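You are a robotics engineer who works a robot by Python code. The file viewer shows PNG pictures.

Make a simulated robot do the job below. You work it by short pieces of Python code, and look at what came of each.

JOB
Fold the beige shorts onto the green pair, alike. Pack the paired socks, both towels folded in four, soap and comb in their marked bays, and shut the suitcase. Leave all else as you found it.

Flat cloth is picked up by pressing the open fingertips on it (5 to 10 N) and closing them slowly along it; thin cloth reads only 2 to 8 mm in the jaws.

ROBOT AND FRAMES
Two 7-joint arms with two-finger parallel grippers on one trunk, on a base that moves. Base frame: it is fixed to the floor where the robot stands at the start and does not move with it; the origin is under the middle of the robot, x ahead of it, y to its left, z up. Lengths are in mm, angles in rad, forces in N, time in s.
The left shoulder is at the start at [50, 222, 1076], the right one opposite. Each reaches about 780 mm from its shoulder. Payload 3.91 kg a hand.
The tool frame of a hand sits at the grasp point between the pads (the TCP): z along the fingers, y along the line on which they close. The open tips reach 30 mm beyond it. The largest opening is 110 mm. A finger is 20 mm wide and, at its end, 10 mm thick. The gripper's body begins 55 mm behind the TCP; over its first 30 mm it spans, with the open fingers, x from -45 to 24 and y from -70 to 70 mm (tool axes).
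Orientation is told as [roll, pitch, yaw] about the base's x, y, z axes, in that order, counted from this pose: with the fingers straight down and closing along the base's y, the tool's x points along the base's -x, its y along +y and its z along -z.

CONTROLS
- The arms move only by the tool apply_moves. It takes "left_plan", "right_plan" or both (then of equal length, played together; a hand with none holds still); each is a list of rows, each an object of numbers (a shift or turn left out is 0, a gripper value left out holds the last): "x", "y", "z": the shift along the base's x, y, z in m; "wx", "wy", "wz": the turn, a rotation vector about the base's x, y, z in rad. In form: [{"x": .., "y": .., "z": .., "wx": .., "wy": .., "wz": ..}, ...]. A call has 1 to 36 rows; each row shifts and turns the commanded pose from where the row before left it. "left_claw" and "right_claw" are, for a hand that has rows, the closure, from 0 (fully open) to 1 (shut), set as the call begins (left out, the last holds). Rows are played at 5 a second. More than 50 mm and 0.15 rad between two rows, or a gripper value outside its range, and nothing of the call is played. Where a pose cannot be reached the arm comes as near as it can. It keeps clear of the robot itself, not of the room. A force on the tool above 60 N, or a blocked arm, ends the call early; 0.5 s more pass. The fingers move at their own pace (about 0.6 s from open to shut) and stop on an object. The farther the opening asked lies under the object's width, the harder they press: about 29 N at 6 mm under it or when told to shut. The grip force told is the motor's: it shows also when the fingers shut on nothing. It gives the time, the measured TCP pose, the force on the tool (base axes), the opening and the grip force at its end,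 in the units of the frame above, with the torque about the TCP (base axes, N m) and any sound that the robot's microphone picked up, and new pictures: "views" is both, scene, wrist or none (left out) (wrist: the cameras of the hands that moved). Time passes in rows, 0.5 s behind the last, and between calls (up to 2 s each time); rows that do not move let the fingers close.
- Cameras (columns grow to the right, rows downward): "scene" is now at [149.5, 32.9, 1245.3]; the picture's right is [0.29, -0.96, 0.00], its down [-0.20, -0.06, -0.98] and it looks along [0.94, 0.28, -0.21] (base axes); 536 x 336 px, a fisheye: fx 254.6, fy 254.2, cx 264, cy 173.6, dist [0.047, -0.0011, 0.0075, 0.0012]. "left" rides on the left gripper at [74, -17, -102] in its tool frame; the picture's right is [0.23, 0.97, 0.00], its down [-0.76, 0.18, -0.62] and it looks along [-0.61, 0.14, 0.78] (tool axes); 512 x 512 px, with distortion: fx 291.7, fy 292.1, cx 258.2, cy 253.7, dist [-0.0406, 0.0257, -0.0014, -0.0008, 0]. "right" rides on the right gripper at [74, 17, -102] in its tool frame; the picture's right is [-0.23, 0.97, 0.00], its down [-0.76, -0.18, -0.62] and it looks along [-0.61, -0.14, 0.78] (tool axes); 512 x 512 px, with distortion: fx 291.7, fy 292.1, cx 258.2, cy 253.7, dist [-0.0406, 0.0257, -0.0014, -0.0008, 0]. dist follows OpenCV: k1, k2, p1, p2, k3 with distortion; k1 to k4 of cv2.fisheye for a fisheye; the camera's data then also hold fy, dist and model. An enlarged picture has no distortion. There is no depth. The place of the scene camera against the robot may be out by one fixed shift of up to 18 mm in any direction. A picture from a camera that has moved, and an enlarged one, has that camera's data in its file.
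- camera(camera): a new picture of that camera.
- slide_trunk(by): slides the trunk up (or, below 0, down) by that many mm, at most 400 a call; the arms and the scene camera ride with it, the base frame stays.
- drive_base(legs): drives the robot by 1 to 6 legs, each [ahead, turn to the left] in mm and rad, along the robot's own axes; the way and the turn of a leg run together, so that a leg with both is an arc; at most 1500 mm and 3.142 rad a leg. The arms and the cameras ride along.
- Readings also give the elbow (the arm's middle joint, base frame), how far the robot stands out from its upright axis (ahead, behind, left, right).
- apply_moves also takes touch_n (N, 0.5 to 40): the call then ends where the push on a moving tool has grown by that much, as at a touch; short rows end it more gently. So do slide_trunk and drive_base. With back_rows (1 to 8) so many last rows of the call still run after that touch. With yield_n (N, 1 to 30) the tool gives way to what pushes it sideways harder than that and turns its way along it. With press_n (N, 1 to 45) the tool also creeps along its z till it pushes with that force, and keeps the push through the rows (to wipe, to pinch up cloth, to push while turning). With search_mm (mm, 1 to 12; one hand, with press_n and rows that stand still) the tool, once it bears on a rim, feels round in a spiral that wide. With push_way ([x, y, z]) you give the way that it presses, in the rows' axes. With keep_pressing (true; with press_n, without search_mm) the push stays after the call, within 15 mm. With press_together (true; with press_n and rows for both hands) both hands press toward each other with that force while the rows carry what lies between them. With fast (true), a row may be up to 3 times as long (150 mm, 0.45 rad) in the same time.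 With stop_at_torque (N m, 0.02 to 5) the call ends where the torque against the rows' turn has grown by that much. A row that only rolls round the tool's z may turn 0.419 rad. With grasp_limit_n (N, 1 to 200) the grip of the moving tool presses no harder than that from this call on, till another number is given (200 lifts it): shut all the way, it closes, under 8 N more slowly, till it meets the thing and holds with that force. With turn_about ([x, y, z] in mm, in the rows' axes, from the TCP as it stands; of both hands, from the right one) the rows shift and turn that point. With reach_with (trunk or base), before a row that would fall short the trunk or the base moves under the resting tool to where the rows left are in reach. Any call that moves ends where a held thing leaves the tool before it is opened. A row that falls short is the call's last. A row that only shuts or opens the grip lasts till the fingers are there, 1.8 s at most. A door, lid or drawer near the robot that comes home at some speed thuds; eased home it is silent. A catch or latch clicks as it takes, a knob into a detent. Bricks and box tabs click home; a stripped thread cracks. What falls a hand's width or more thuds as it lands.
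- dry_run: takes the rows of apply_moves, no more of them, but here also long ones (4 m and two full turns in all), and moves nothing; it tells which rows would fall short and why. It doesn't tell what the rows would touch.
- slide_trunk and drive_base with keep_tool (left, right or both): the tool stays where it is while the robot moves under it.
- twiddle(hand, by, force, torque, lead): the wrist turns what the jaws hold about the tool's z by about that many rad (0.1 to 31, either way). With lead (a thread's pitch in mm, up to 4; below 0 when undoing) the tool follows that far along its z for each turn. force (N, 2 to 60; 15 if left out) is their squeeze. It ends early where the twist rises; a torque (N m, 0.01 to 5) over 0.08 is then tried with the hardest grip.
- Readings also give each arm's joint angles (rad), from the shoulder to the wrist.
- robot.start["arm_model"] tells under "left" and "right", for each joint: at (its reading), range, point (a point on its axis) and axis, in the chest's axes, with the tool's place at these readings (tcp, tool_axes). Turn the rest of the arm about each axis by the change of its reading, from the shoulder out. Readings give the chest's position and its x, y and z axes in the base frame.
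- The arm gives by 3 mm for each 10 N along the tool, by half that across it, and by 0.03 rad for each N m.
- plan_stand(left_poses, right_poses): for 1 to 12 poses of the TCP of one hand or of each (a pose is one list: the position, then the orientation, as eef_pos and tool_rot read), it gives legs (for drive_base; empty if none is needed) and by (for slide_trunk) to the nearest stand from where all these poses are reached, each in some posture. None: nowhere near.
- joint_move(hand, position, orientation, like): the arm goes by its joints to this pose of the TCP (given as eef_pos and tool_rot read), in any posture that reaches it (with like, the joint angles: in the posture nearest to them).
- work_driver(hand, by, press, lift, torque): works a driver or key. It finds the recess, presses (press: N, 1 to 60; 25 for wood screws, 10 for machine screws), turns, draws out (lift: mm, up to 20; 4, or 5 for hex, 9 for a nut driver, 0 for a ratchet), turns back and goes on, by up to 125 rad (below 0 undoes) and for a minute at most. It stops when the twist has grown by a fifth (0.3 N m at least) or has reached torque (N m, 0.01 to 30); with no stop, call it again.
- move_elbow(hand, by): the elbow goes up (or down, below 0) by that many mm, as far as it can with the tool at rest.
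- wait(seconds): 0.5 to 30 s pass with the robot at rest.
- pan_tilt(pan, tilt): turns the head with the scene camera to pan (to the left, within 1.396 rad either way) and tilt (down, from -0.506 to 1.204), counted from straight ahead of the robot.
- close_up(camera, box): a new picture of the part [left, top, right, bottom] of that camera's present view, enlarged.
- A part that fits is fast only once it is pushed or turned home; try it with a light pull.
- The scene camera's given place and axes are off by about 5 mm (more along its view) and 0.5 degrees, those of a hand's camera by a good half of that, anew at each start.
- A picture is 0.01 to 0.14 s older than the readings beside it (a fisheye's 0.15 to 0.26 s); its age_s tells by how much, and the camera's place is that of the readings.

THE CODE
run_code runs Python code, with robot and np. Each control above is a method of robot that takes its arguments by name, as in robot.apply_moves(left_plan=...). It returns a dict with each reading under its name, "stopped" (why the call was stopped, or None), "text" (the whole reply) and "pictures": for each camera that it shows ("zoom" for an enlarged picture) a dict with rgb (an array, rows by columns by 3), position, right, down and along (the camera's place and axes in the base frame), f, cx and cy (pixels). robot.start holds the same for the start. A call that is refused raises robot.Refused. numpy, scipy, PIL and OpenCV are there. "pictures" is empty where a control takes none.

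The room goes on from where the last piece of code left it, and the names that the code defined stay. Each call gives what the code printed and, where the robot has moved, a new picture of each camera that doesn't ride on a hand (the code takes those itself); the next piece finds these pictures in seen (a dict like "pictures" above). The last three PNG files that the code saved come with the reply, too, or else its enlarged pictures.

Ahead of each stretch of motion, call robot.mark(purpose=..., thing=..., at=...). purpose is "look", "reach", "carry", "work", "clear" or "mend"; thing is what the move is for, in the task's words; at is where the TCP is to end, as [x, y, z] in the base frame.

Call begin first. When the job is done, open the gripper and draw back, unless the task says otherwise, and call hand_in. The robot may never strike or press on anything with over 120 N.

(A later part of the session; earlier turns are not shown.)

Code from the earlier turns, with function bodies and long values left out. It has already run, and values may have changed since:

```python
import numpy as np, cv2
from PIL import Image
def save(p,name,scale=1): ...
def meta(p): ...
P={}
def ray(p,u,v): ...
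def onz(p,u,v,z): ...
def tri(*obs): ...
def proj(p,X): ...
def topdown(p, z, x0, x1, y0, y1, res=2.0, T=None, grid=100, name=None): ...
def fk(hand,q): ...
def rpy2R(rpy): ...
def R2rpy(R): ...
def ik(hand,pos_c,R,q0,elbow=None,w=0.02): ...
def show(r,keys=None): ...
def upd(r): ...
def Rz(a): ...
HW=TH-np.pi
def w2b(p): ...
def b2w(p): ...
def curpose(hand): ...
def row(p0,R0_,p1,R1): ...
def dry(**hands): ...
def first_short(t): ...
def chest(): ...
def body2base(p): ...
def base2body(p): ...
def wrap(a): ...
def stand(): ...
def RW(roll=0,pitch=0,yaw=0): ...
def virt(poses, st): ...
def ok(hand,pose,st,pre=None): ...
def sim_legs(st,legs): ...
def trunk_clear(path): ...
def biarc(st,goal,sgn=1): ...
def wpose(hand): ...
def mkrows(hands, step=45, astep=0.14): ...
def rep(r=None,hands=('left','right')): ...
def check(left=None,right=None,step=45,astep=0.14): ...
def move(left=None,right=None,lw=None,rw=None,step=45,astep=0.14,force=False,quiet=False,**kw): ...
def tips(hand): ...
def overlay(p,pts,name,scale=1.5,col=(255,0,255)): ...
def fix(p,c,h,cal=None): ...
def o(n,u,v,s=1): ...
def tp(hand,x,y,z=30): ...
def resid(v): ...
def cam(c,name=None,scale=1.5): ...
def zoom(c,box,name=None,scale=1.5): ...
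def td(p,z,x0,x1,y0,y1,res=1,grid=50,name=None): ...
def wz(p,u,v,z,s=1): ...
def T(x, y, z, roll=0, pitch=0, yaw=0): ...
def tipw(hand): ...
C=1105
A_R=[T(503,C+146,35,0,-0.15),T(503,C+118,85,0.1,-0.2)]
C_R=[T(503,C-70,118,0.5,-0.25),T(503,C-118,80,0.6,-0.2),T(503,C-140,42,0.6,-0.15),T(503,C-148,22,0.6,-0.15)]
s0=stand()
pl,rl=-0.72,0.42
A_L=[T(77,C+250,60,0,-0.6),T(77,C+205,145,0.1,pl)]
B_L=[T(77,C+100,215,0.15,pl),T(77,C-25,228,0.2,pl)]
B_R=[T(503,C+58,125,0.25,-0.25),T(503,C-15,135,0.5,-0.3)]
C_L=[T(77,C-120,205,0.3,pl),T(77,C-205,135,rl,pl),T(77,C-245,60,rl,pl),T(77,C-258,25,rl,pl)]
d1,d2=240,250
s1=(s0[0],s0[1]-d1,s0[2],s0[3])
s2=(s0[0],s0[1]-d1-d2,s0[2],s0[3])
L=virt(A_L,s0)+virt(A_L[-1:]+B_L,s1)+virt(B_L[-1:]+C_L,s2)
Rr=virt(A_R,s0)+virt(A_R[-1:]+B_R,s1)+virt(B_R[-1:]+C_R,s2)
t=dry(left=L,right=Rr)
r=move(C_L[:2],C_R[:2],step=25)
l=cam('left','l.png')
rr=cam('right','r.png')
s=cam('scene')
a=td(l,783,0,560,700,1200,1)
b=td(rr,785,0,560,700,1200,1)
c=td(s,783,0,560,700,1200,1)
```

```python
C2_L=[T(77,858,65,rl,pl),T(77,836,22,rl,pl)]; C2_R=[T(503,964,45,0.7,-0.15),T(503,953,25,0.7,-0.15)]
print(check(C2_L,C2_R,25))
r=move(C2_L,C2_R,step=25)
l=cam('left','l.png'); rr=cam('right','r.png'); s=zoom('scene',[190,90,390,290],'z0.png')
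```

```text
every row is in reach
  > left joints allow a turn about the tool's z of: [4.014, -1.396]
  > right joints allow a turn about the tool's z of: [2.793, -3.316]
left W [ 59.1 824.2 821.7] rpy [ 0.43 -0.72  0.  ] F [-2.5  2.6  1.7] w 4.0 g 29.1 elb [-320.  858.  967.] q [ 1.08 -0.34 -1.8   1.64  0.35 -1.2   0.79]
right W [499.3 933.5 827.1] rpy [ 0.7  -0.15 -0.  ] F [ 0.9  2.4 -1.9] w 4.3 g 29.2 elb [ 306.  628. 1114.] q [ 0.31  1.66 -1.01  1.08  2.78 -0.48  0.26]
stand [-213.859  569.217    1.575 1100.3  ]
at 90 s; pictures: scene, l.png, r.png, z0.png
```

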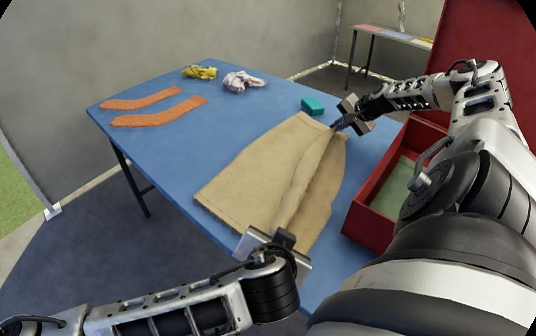

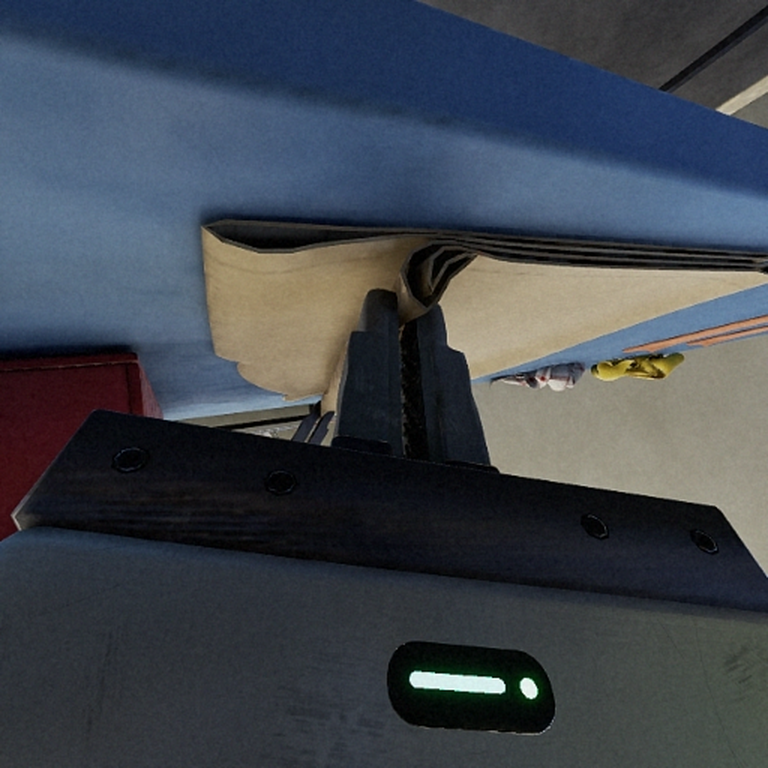

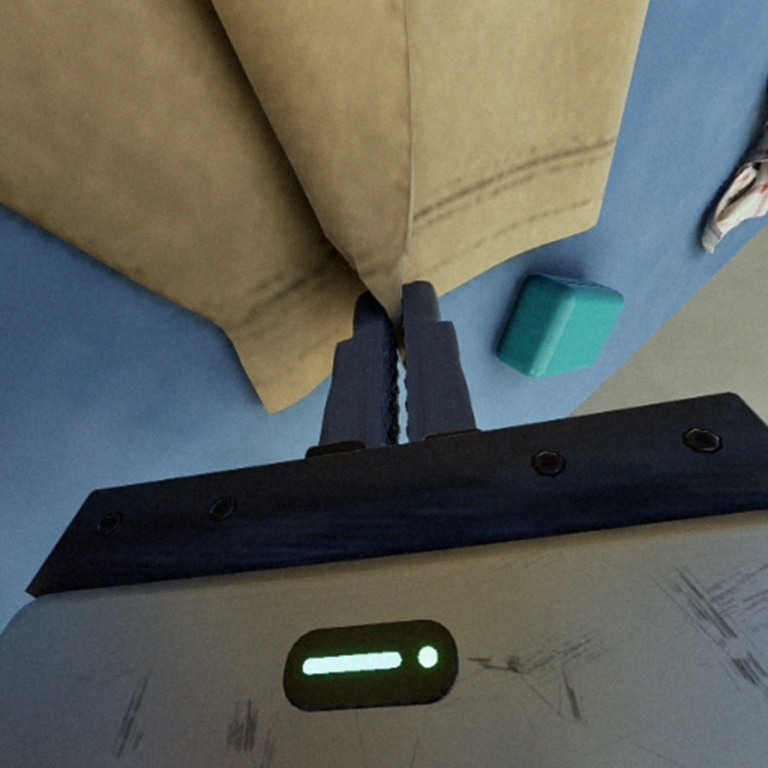

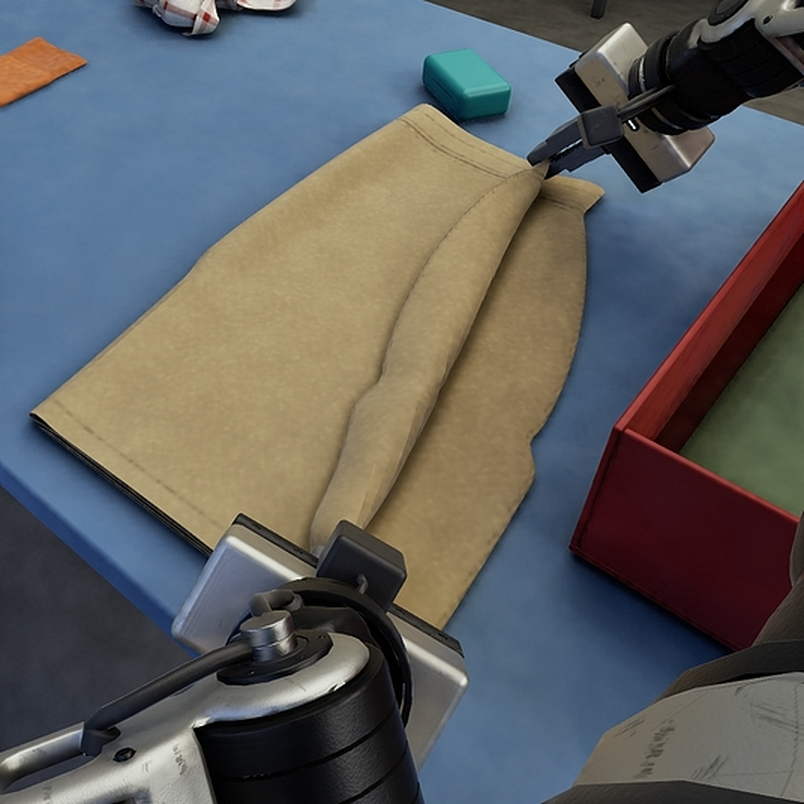

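```python
robot.mark(purpose='clear',thing='beige shorts',at=w2b([60,780,880]).tolist())
r=move([T(77,833,26,rl,pl)],[T(503,950,30,0.7,-0.15)],lw=30,rw=30,step=2)
l=cam('left','l.png'); rr=cam('right','r.png'); s=zoom('scene',[190,90,390,290],'z0.png')
```

```text
> left joints allow a turn about the tool's z of: [4.014, -1.396]
  > right joints allow a turn about the tool's z of: [2.793, -3.316]
left W [ 59.4 820.8 825.7] rpy [ 0.42 -0.72 -0.  ] F [-4.5  2.   0.7] w 30.1 g 0.1 elb [-320.  859.  967.] q [ 1.08 -0.34 -1.8   1.66  0.36 -1.2   0.78]
right W [499.4 930.7 831.3] rpy [ 0.7  -0.15 -0.  ] F [ 1.1  3.4 -4.4] w 30.4 g 0.0 elb [ 306.  626. 1118.] q [ 0.32  1.68 -1.03  1.09  2.81 -0.49  0.24]
stand [-213.859  569.217    1.575 1100.2  ]
at 91 s; pictures: scene, l.png, r.png, z0.png
```

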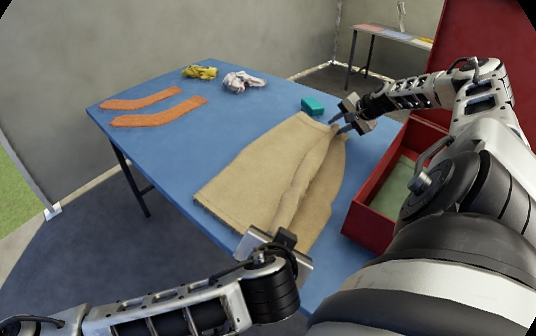

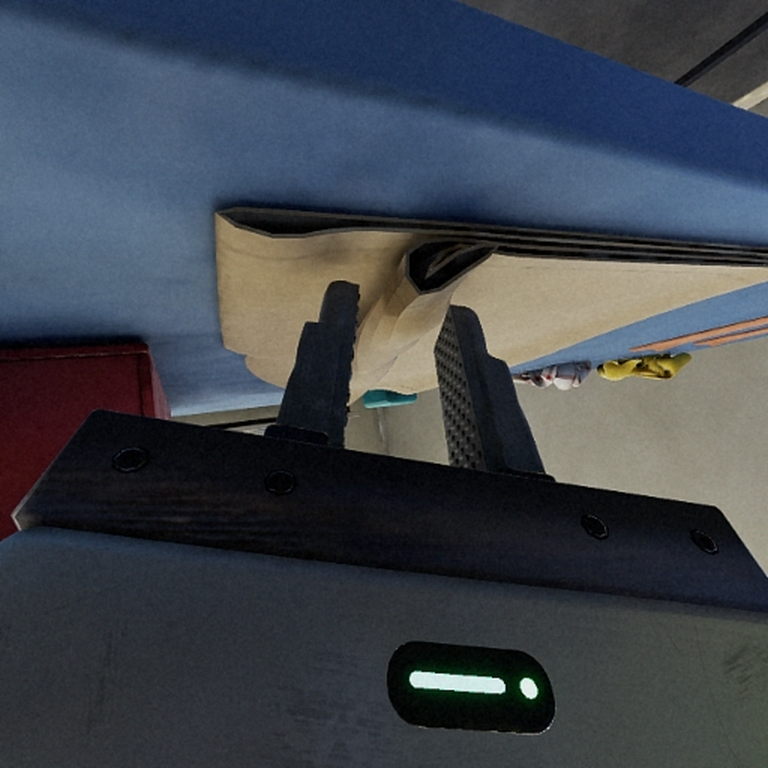

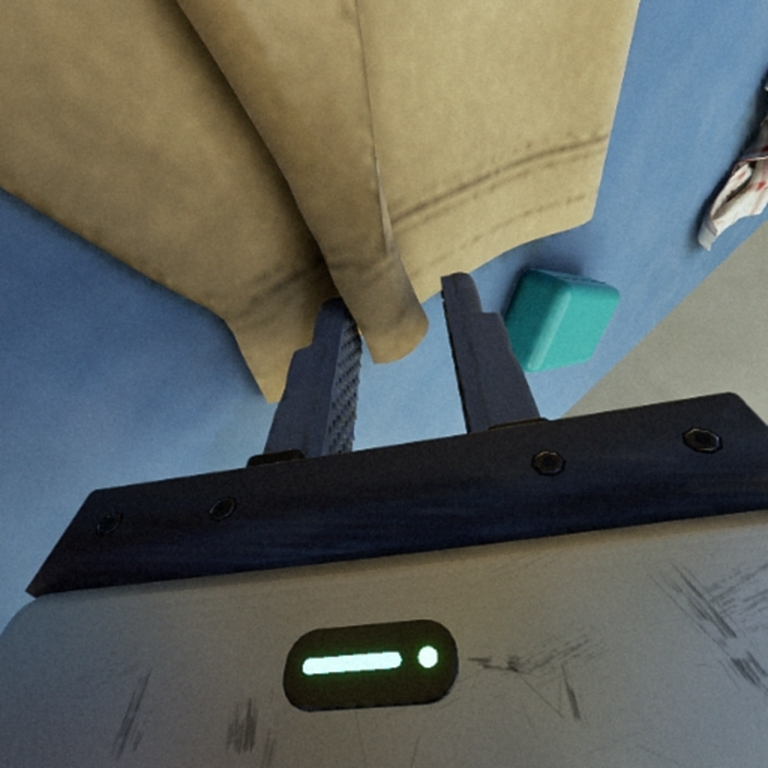

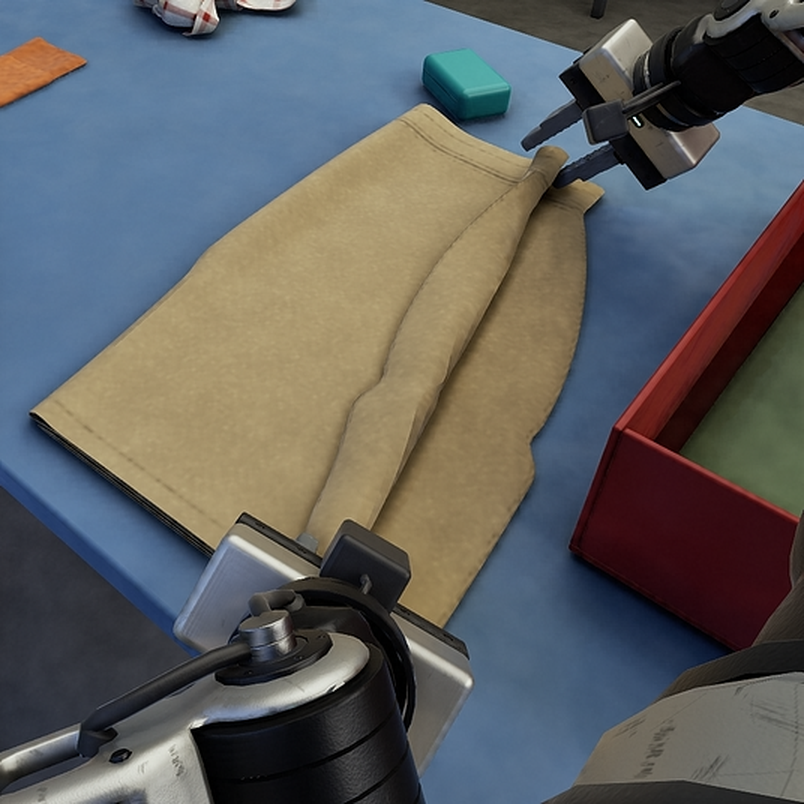

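```python
robot.mark(purpose='work',thing='beige shorts, smoothing the rolled edge out',at=w2b([500,880,830]).tolist())
Lp=[T(60,840,60,0.3,pl),T(20,870,110,0.2,-0.7),T(-60,920,150,0.1,-0.7)]
Rp=[T(503,935,21,0.25,-0.1),T(503,890,21,0.1,-0.1),T(440,900,110,0,0,0.8)]
print(check(Lp,Rp,25))
r=move(Lp,Rp,step=25)
rr=cam('right','r.png'); s=zoom('scene',[190,90,390,290],'z0.png')
td(s,792,0,560,700,1200,0.8,name='t0.png');
```

```text
every row is in reach
  > left joints allow a turn about the tool's z of: [3.316, -3.491]
  > right joints allow a turn about the tool's z of: [2.618, -3.316]
left W [-80.2 916.9 952.1] rpy [ 0.1 -0.7  0. ] F [-3.3  2.1 -1.7] w 30.1 g 0.0 elb [-484.  906. 1041.] q [ 1.36  0.22 -1.38  1.94  1.23 -1.1   0.17]
right W [440.3 899.7 919.1] rpy [ 0.   -0.    0.81] F [ 0.8  0.8 -4.2] w 30.4 g 0.2 elb [ 305.  644. 1096.] q [ 0.52  1.55 -0.46  1.14  1.53 -1.62  0.35]
stand [-213.683  569.079    1.575 1100.1  ]
at 94 s; pictures: scene, r.png, z0.png, t0.png
```

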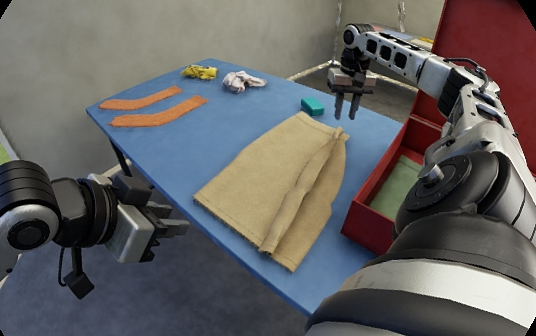

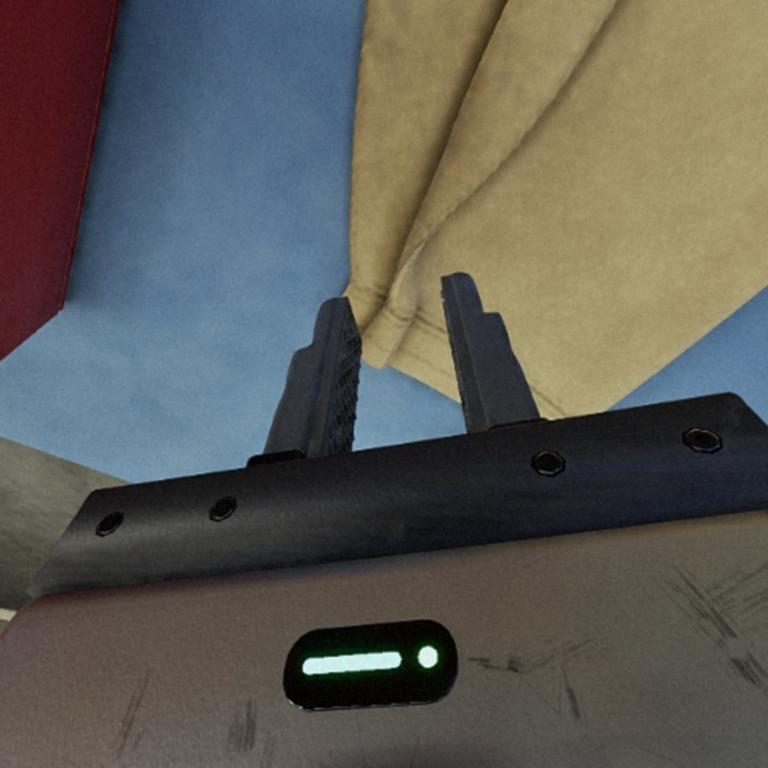

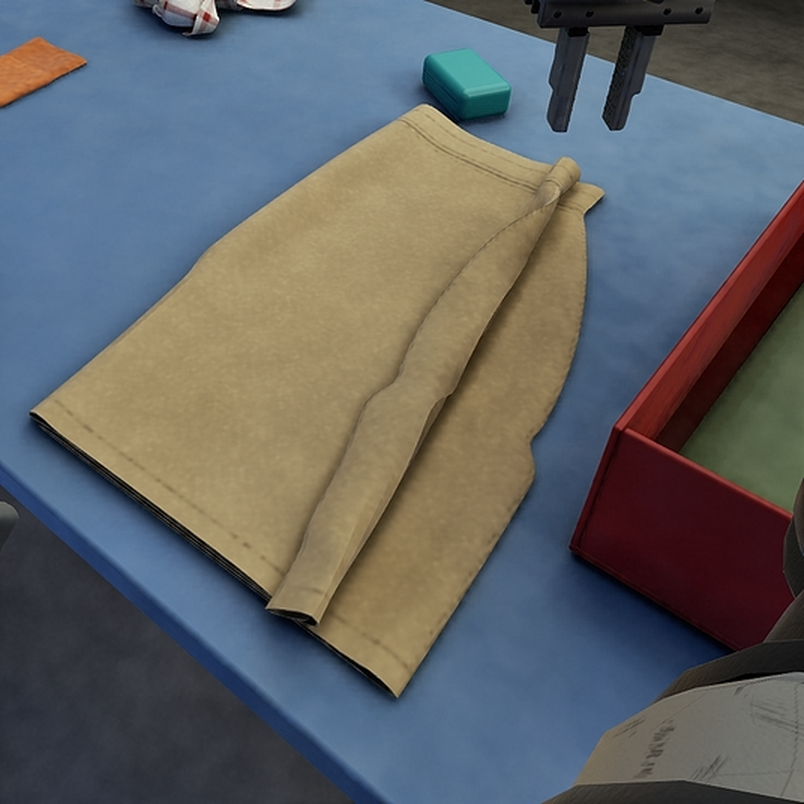

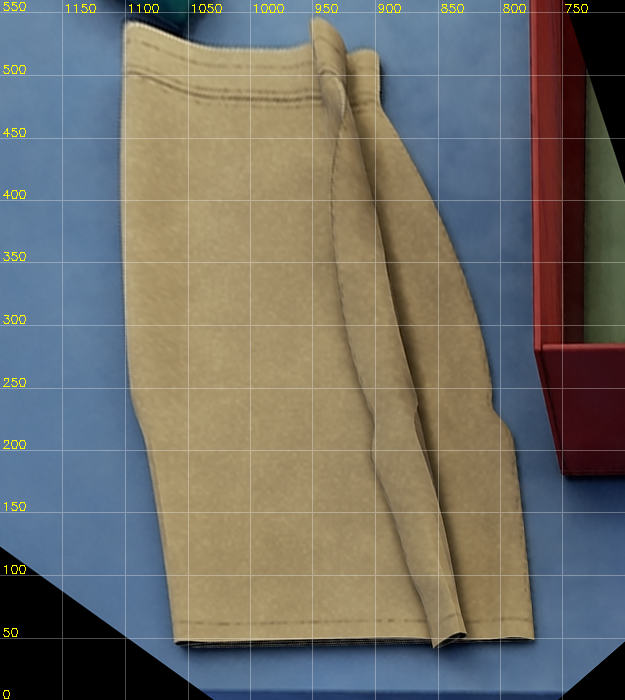

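```python
Y=np.pi/2
Rp=[T(255,962,45,0,0,Y),T(255,958,11,0,0,Y)]
print(check(None,Rp+[T(255,810,14,0,0,Y)],40))
r=move(None,Rp,rw=110,step=[40,20])
rr=cam('right','r0.png')
r=move(None,[T(255,900,11,0,0,Y),T(255,860,14,0,0,Y)],step=14)
rr=cam('right','r.png'); s=zoom('scene',[190,90,390,290],'z0.png')
```

```text
every row is in reach
  > right joints allow a turn about the tool's z of: [2.793, -3.142]
right W [254.8 958.  819.8] rpy [-0.01  0.    1.57] F [-0.5 -0.8  2.1] w 110.0 g 0.1 elb [ 295.  673. 1039.] q [ 0.51  1.34 -0.62  1.65  1.35 -1.48  0.22]
stand [-213.879  569.118    1.575 1100.1  ]
  > right joints allow a turn about the tool's z of: [2.618, -3.142]
right W [254.9 859.6 822.9] rpy [0.   0.   1.57] F [-1.1  1.2 -0.7] w 110.0 g 0.0 elb [ 300.  616. 1161.] q [ 0.3   1.82 -0.81  1.98  1.62 -1.03  0.26]
stand [-214.016  568.942    1.575 1100.1  ]
at 98 s; pictures: scene, r0.png, r.png, z0.png
```

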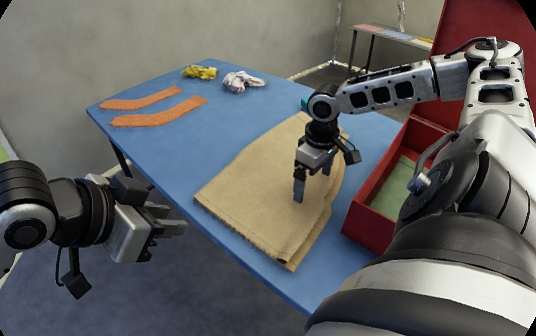

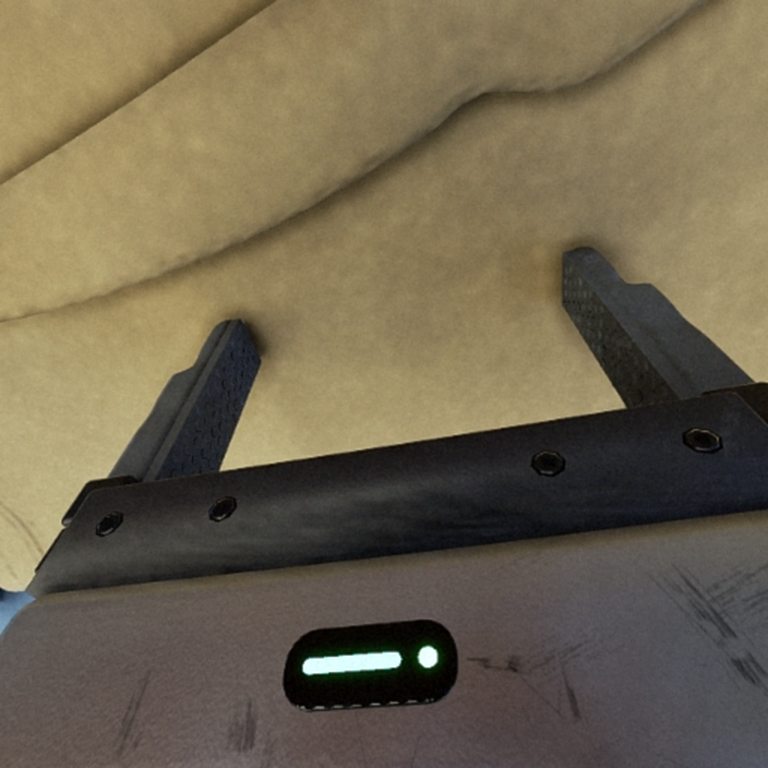

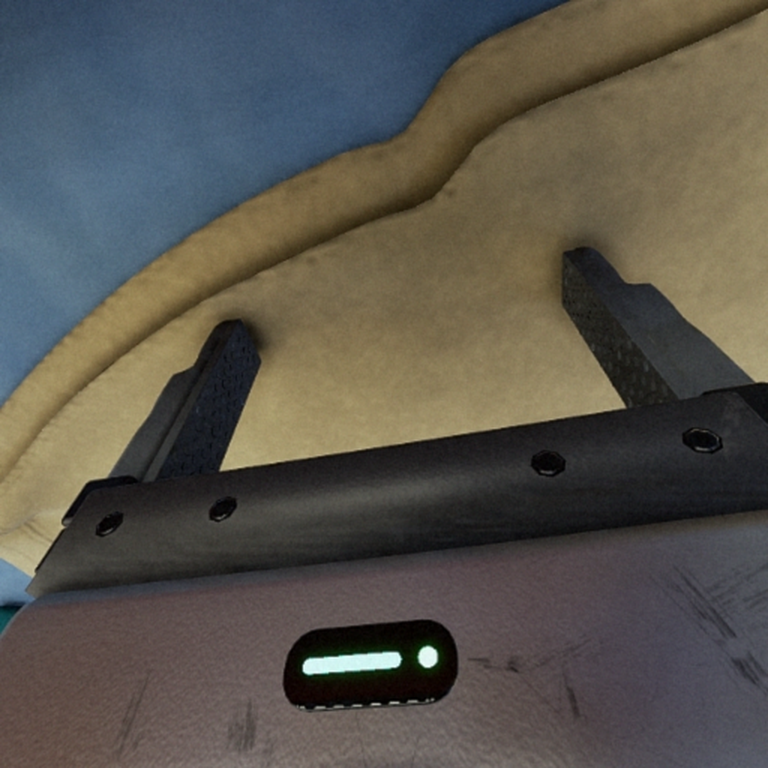

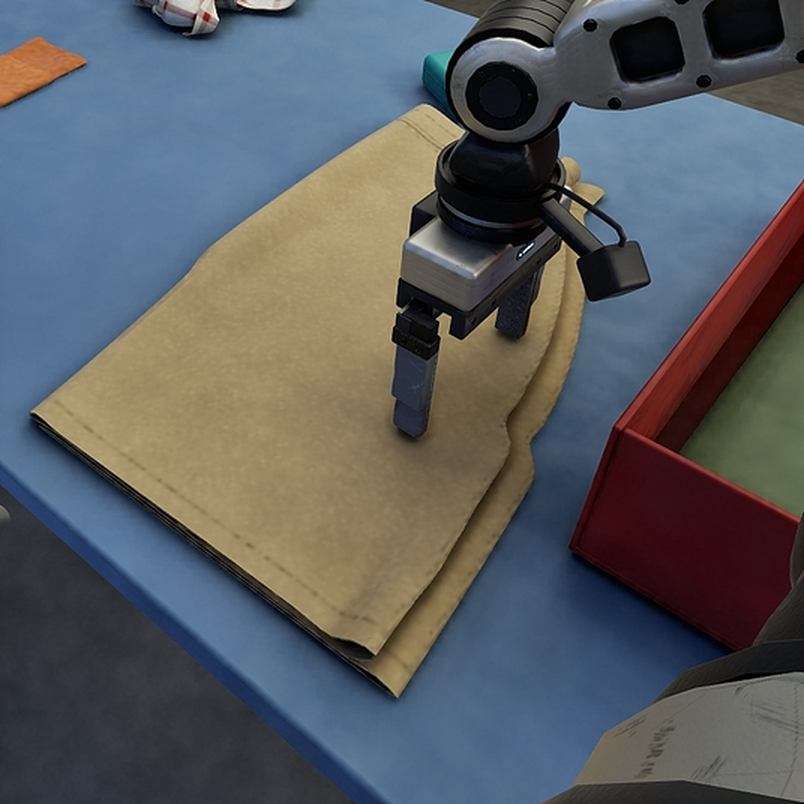

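```python
robot.mark(purpose='clear',thing='beige shorts',at=w2b([200,830,990]).tolist())
r=move(None,[T(245,845,60,0,0,Y),T(200,830,190,0,-0.2,Y)],step=45)
rr=cam('right','r.png'); s=zoom('scene',[190,90,390,290],'z0.png')
a=td(s,788,0,560,700,1200,0.8); b=td(rr,788,0,560,700,1200,0.8); Image.fromarray(np.hstack([a,b])).save('t0.png')
```

```text
> right joints allow a turn about the tool's z of: [2.967, -3.316]
right W [200.1 824.3 998.4] rpy [-0.   -0.2   1.57] F [-0.7 -0.1 -1.9] w 110.0 g 0.1 elb [ 236.  509. 1257.] q [ 0.7   2.32 -0.73  2.33  2.01 -1.09  0.21]
stand [-213.721  569.393    1.575 1100.   ]
at 100 s; pictures: scene, r.png, z0.png, t0.png
```

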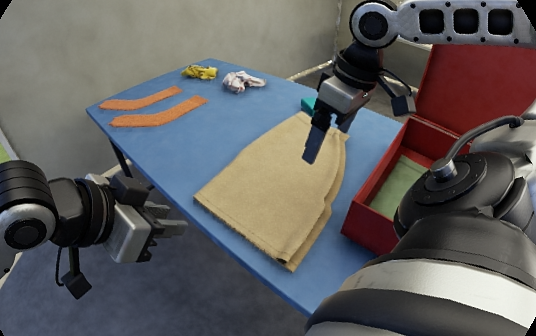

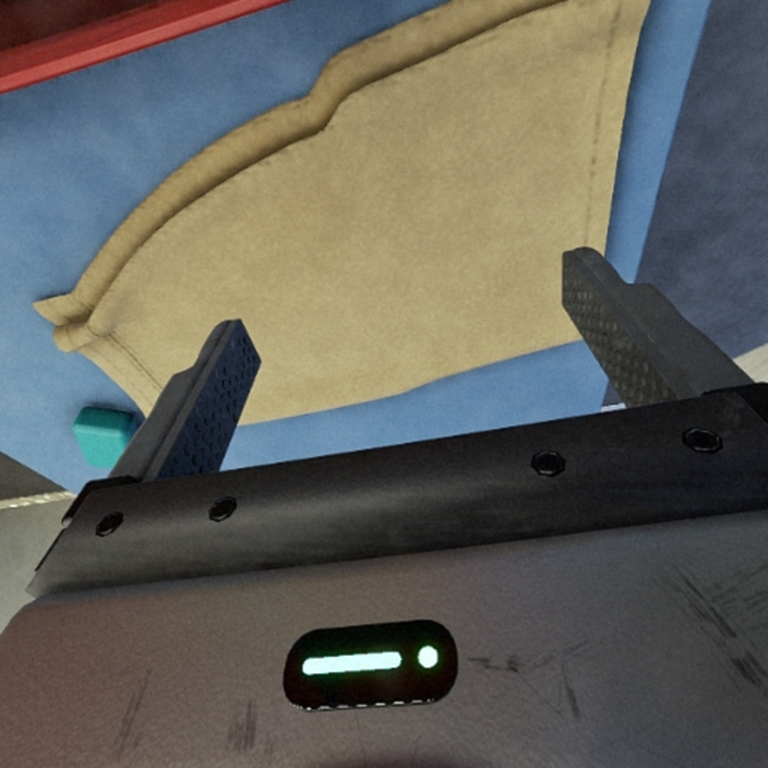

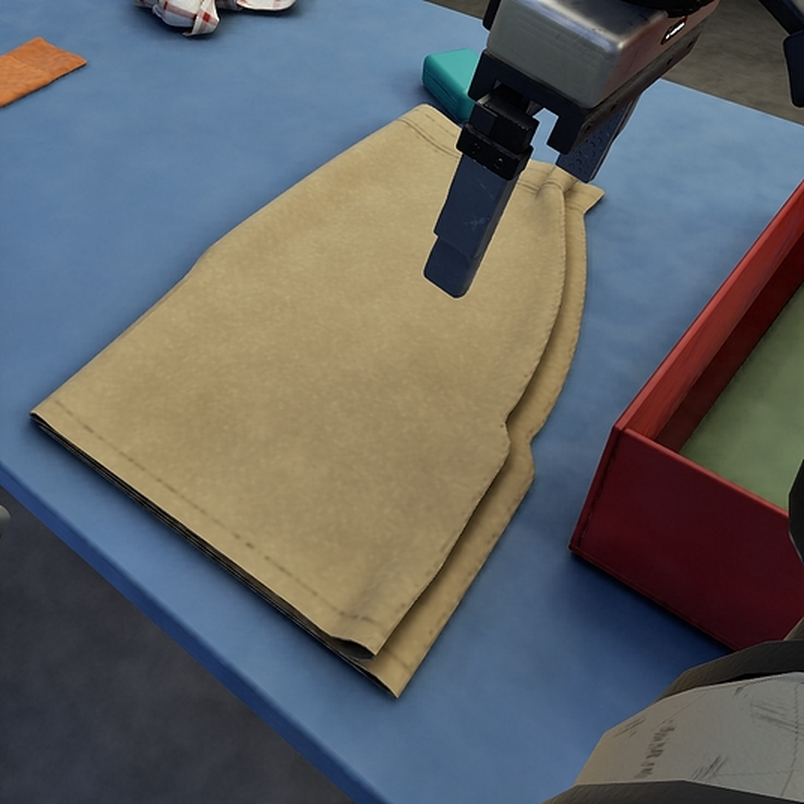

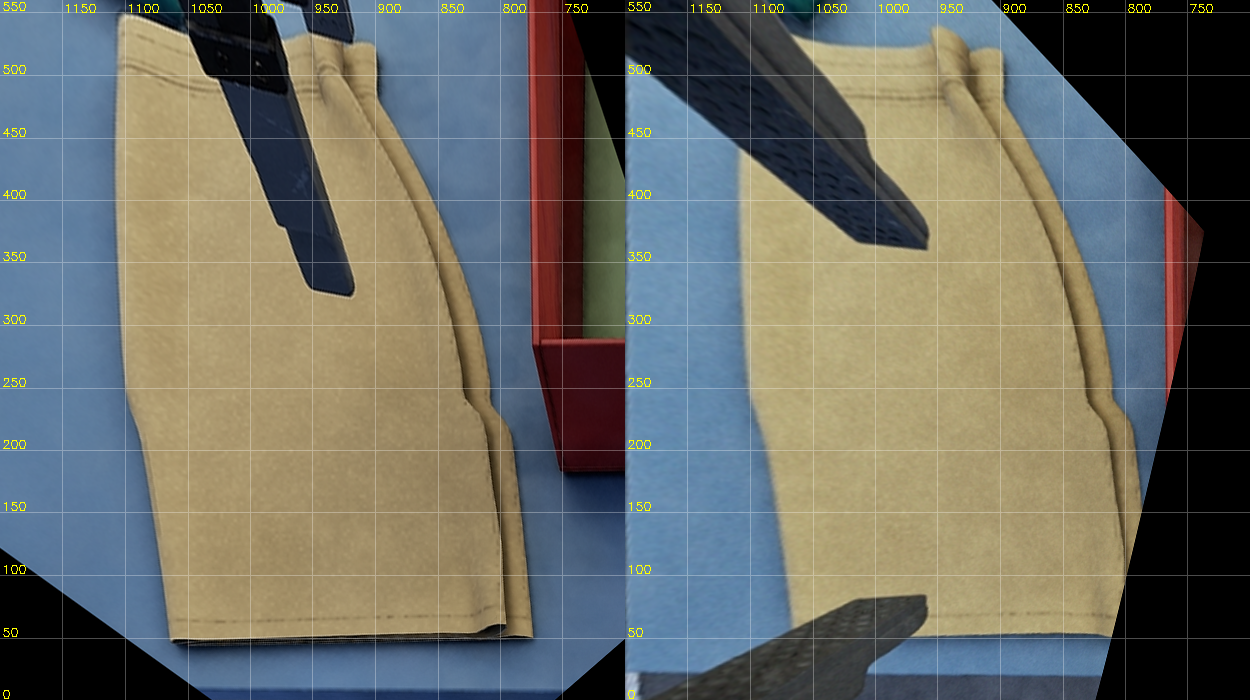

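```python
h=chest()[1]
for x in [-100,-150,-200,-250,-300]:
    R=rpy2R([-0.5,0,h])@Rz(-np.pi/2)
    ys=list(range(340,0,-20))
    poses=[(body2base([330,380,850]),rpy2R([0,0,h+0.4])),(body2base([50,450,700]),R)]+[(body2base([x,y,680]),R) for y in ys]
    f=first_short(dry(left=poses))
    print(x,(ys[f[0]-3] if f and f[0]>2 else None),f)
a=fix(P['s6z1'],'scene',0.192); a0=fix(P['s6z0'],'scene',0.192); b=fix(P['s8'],'scene',1.53+HW)
def TW(*obs):
    X,e=tri(*[(p,(u+.5)/s-.5,(v+.5)/s-.5) for p,u,v,s in obs]); return np.round(b2w(X),1),e
print('case FL top',TW((a,3,121,1.6),(b,522,313,2),(s,614,428,1.5)))
print('case FL bot',TW((b,523,367,2),(s,570,548,1.5)))
print('green leg corner',TW((a,133,276,1.6),(b,572,330,2)))
td(a,797,150,650,350,800,0.6,name='t0.png'); td(b,797,150,650,350,800,0.6,name='t1.png');
```

```text
-100 340 (3, 'joint 3, 5 at its end (1 is at the shoulder)', 78.0)
-150 340 (3, 'joint 2, 3 at its end (1 is at the shoulder)', 104.0)
-200 340 (3, 'joint 2, 3 at its end (1 is at the shoulder)', 141.0)
-250 340 (3, 'joint 2, 3 at its end (1 is at the shoulder)', 180.0)
-300 340 (3, 'joint 2, 3 at its end (1 is at the shoulder)', 220.0)
case FL top (array([187.8, 751.8, 888.2]), [2.3, 3.7, 1.5])
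case FL bot (array([191.5, 752.5, 779.5]), [1.0, 1.0])
green leg corner (array([273.4, 719.2, 811.7]), [6.8, 6.8])
at 100 s; pictures: scene, t0.png, t1.png
```

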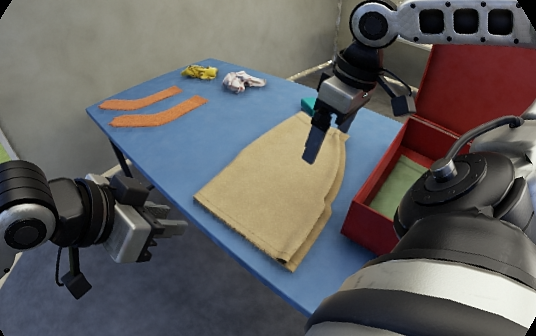

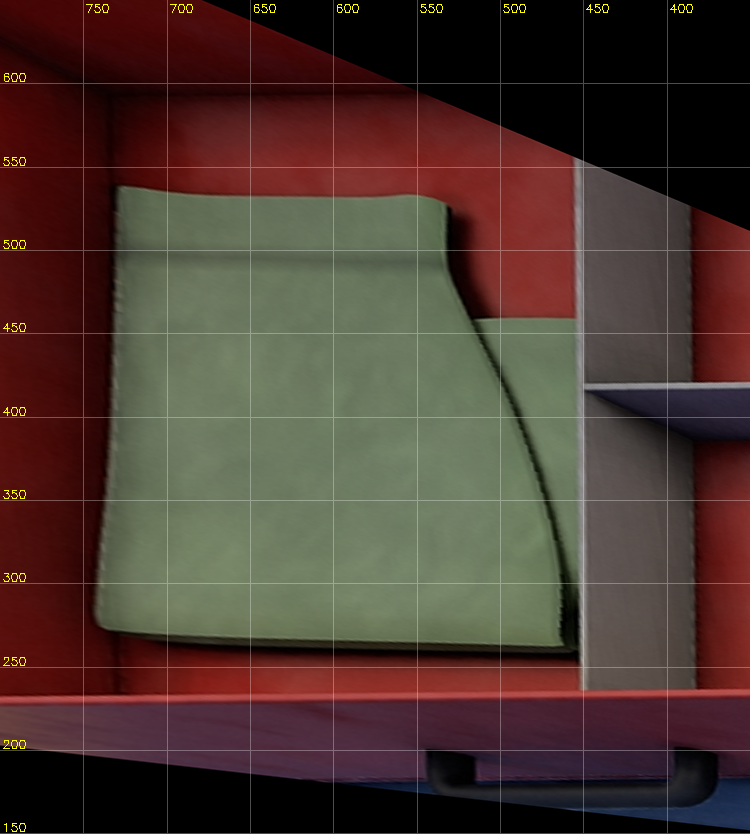

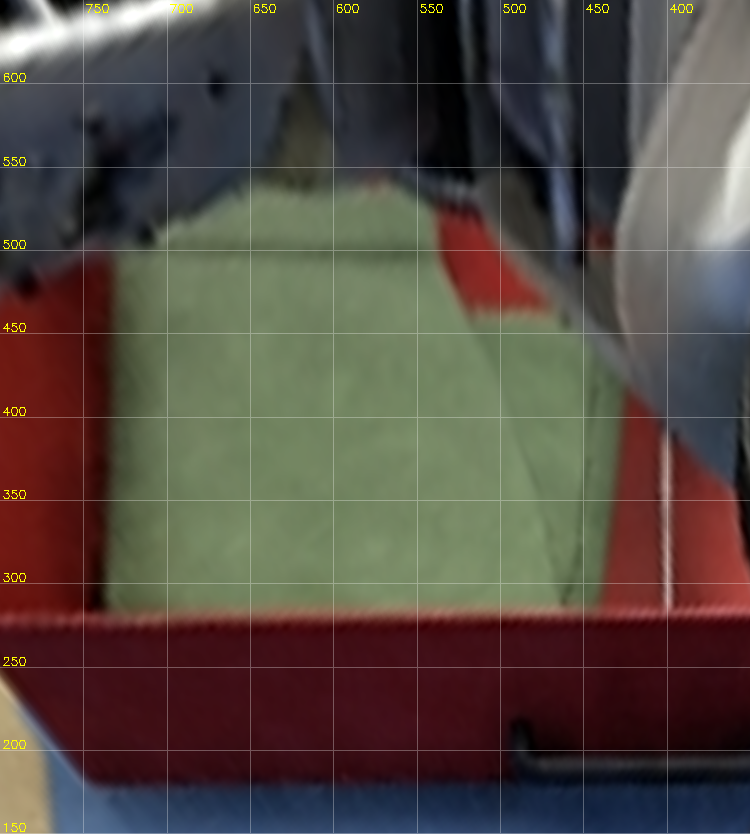

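```python
for x in [-80,-160,-220,-280]:
  for y in [230,130]:
    R=Rz(h)@rpy2R([0,0.7,0.5])
    t=dry(left=[(body2base([x,y,730]),R)])
    print(x,y,t[:230])
```

```text
-80 230 left hand would fall short: row 1 (row 1: joint 4 at its end (1 is at the shoulder); short by 379.0 mm and 1.449 rad; another posture of the arm reaches the last pose; with reach_with the robot looks for a place from which the row
-80 130 left hand would fall short: row 1 (row 1: the arm would meet the robot's body; short by 310.0 mm and 1.326 rad; no clear posture reaches the last pose from here; it does with the base 200.0 mm ahead and 0.0 to the left; with reach
-160 230 left hand would fall short: row 1 (row 1: joint 4 at its end (1 is at the shoulder); short by 452.0 mm and 1.588 rad; another posture of the arm reaches the last pose; with reach_with the robot looks for a place from which the row
-160 130 left hand would fall short: row 1 (row 1: the arm would meet the robot's body; short by 379.0 mm and 1.431 rad; no clear posture reaches the last pose from here; it does with the base 100.0 mm ahead and 0.0 to the left; with reach
-220 230 left hand would fall short: row 1 (row 1: joint 4 at its end (1 is at the shoulder); short by 503.0 mm and 1.658 rad; another posture of the arm reaches the last pose; with reach_with the robot looks for a place from which the row
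-220 130 left hand would fall short: row 1 (row 1: the arm would meet the robot's body; short by 438.0 mm and 1.553 rad; no clear posture reaches the last pose from here; it does with the base 100.0 mm ahead and 0.0 to the left; it does wi
-280 230 left hand would fall short: row 1 (row 1: joint 4 at its end (1 is at the shoulder); short by 555.0 mm and 1.71 rad; another posture of the arm reaches the last pose; with reach_with the robot looks for a place from which the rows
-280 130 left hand would fall short: row 1 (row 1: the arm would meet the robot's body; short by 488.0 mm and 1.606 rad; another posture of the arm reaches the last pose; with reach_with the robot looks for a place from which the rows are
at 100 s; pictures: scene
```

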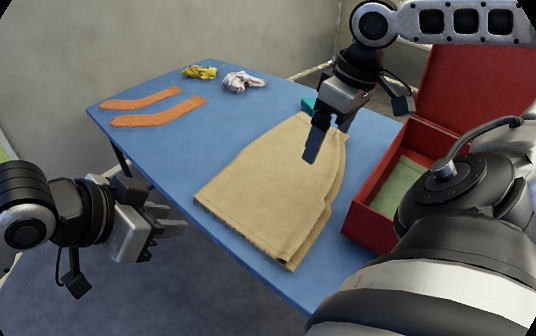

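```python
def B(x,y,z,roll=0,pitch=0,yaw=0):
    # pose given in the body frame (z absolute), as a W pose
    return (b2w(body2base([x,y,z])),Rz(chest()[1])@rpy2R([roll,pitch,yaw]))
robot.mark(purpose='reach',thing='beige shorts, at the line of the cross fold',at=w2b([255,1075,820]).tolist())
r=move([B(400,330,960,0,0,-Y)],None,lw=60)
r=upd(robot.pan_tilt(pan=0,tilt=0.75))
st=stand()
r=upd(robot.drive_base(legs=[[215,0.33],[0,float(-st[2]-0.33)]])); rep(r)
s=cam('scene','s.png',2); P['s11']=s
td(s,785,-50,800,100,1400,1.3,grid=100,name='t0.png');
```

```text
> left joints allow a turn about the tool's z of: [2.094, -3.84]
left W [-545.1  968.   960.2] rpy [-0.    0.    0.01] F [-4.7  1.4 -1.1] w 60.1 g 0.0 elb [-709.  738. 1096.] q [ 1.48  1.22 -1.3   1.91  1.61 -1.76 -0.87]
stand [-213.879  569.118    1.575 1101.3  ]
left W [ 159.7 1099.5  960.4] rpy [-0.   0.  -1.6] F [ 0.7  2.8 -1.2] w 60.1 g 0.1 elb [ -65. 1271. 1096.] q [ 1.48  1.22 -1.3   1.91  1.61 -1.76 -0.88]
right W [-10.6 359.5 998.4] rpy [ 0.   -0.2  -0.03] F [-0.8  0.1 -1.7] w 110.0 g 0.1 elb [-327.  334. 1258.] q [ 0.7   2.32 -0.73  2.34  2.01 -1.09  0.21]
stand [-2.50371e+02  7.81859e+02 -3.10000e-02  1.10130e+03]
at 111 s; pictures: scene, s.png, t0.png
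```

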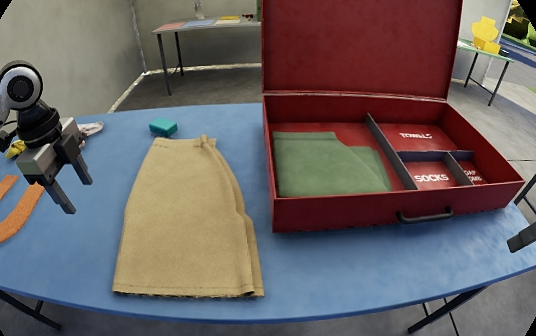

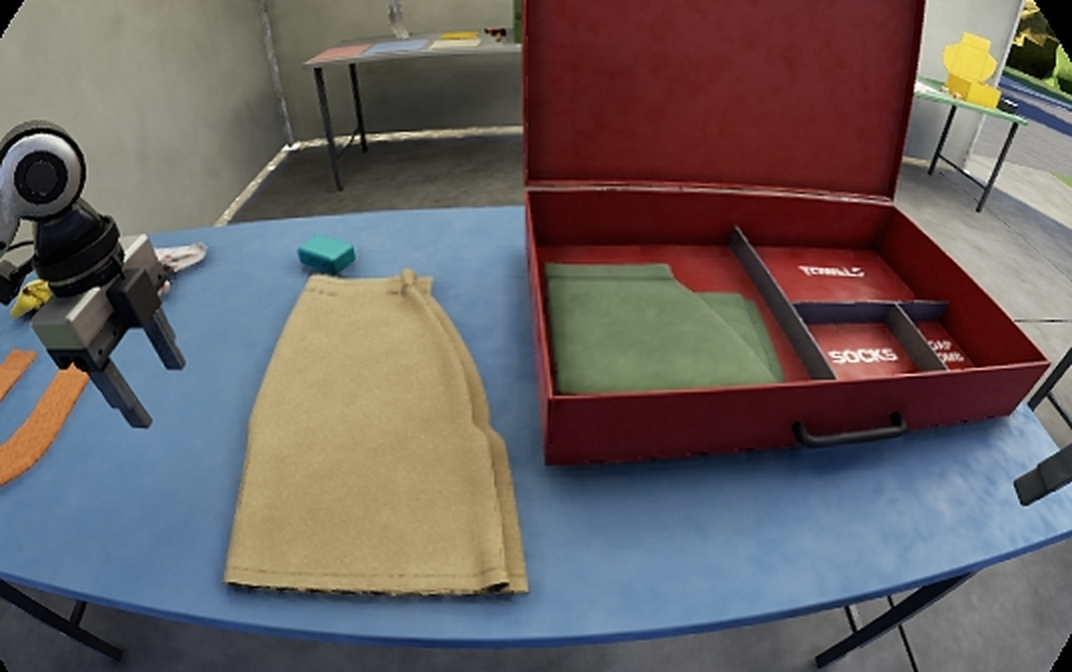

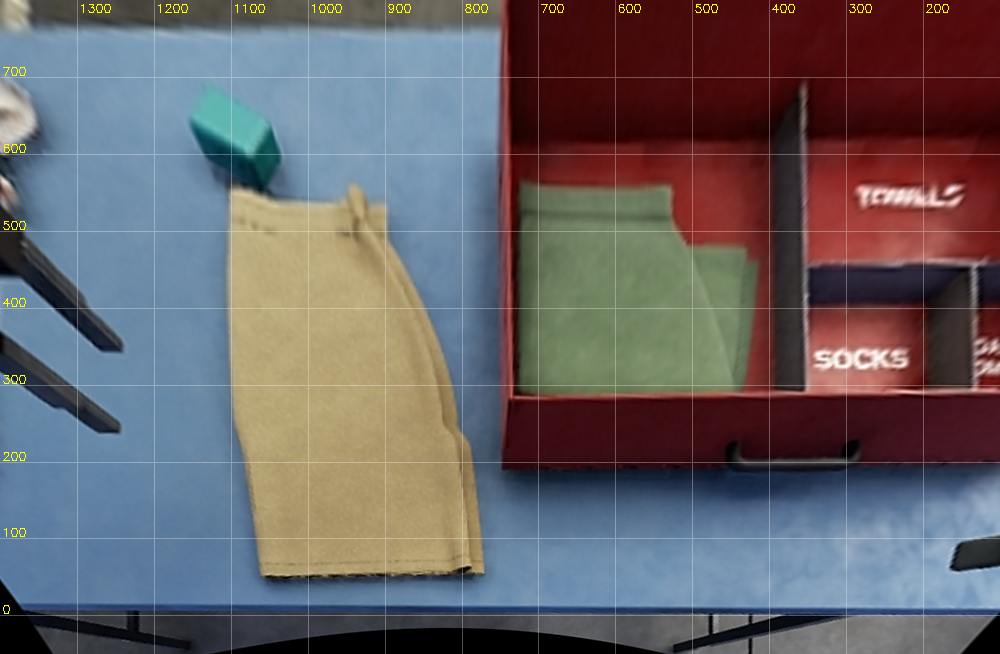

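```python
z1=zoom('scene',[255,100,405,250],'z0.png',1.6); z2=zoom('scene',[360,85,530,255],'z1.png',1.6); z3=zoom('scene',[95,110,290,305],'z2.png',1.6)
```

```text
at 111 s; pictures: z0.png, z1.png, z2.png
```

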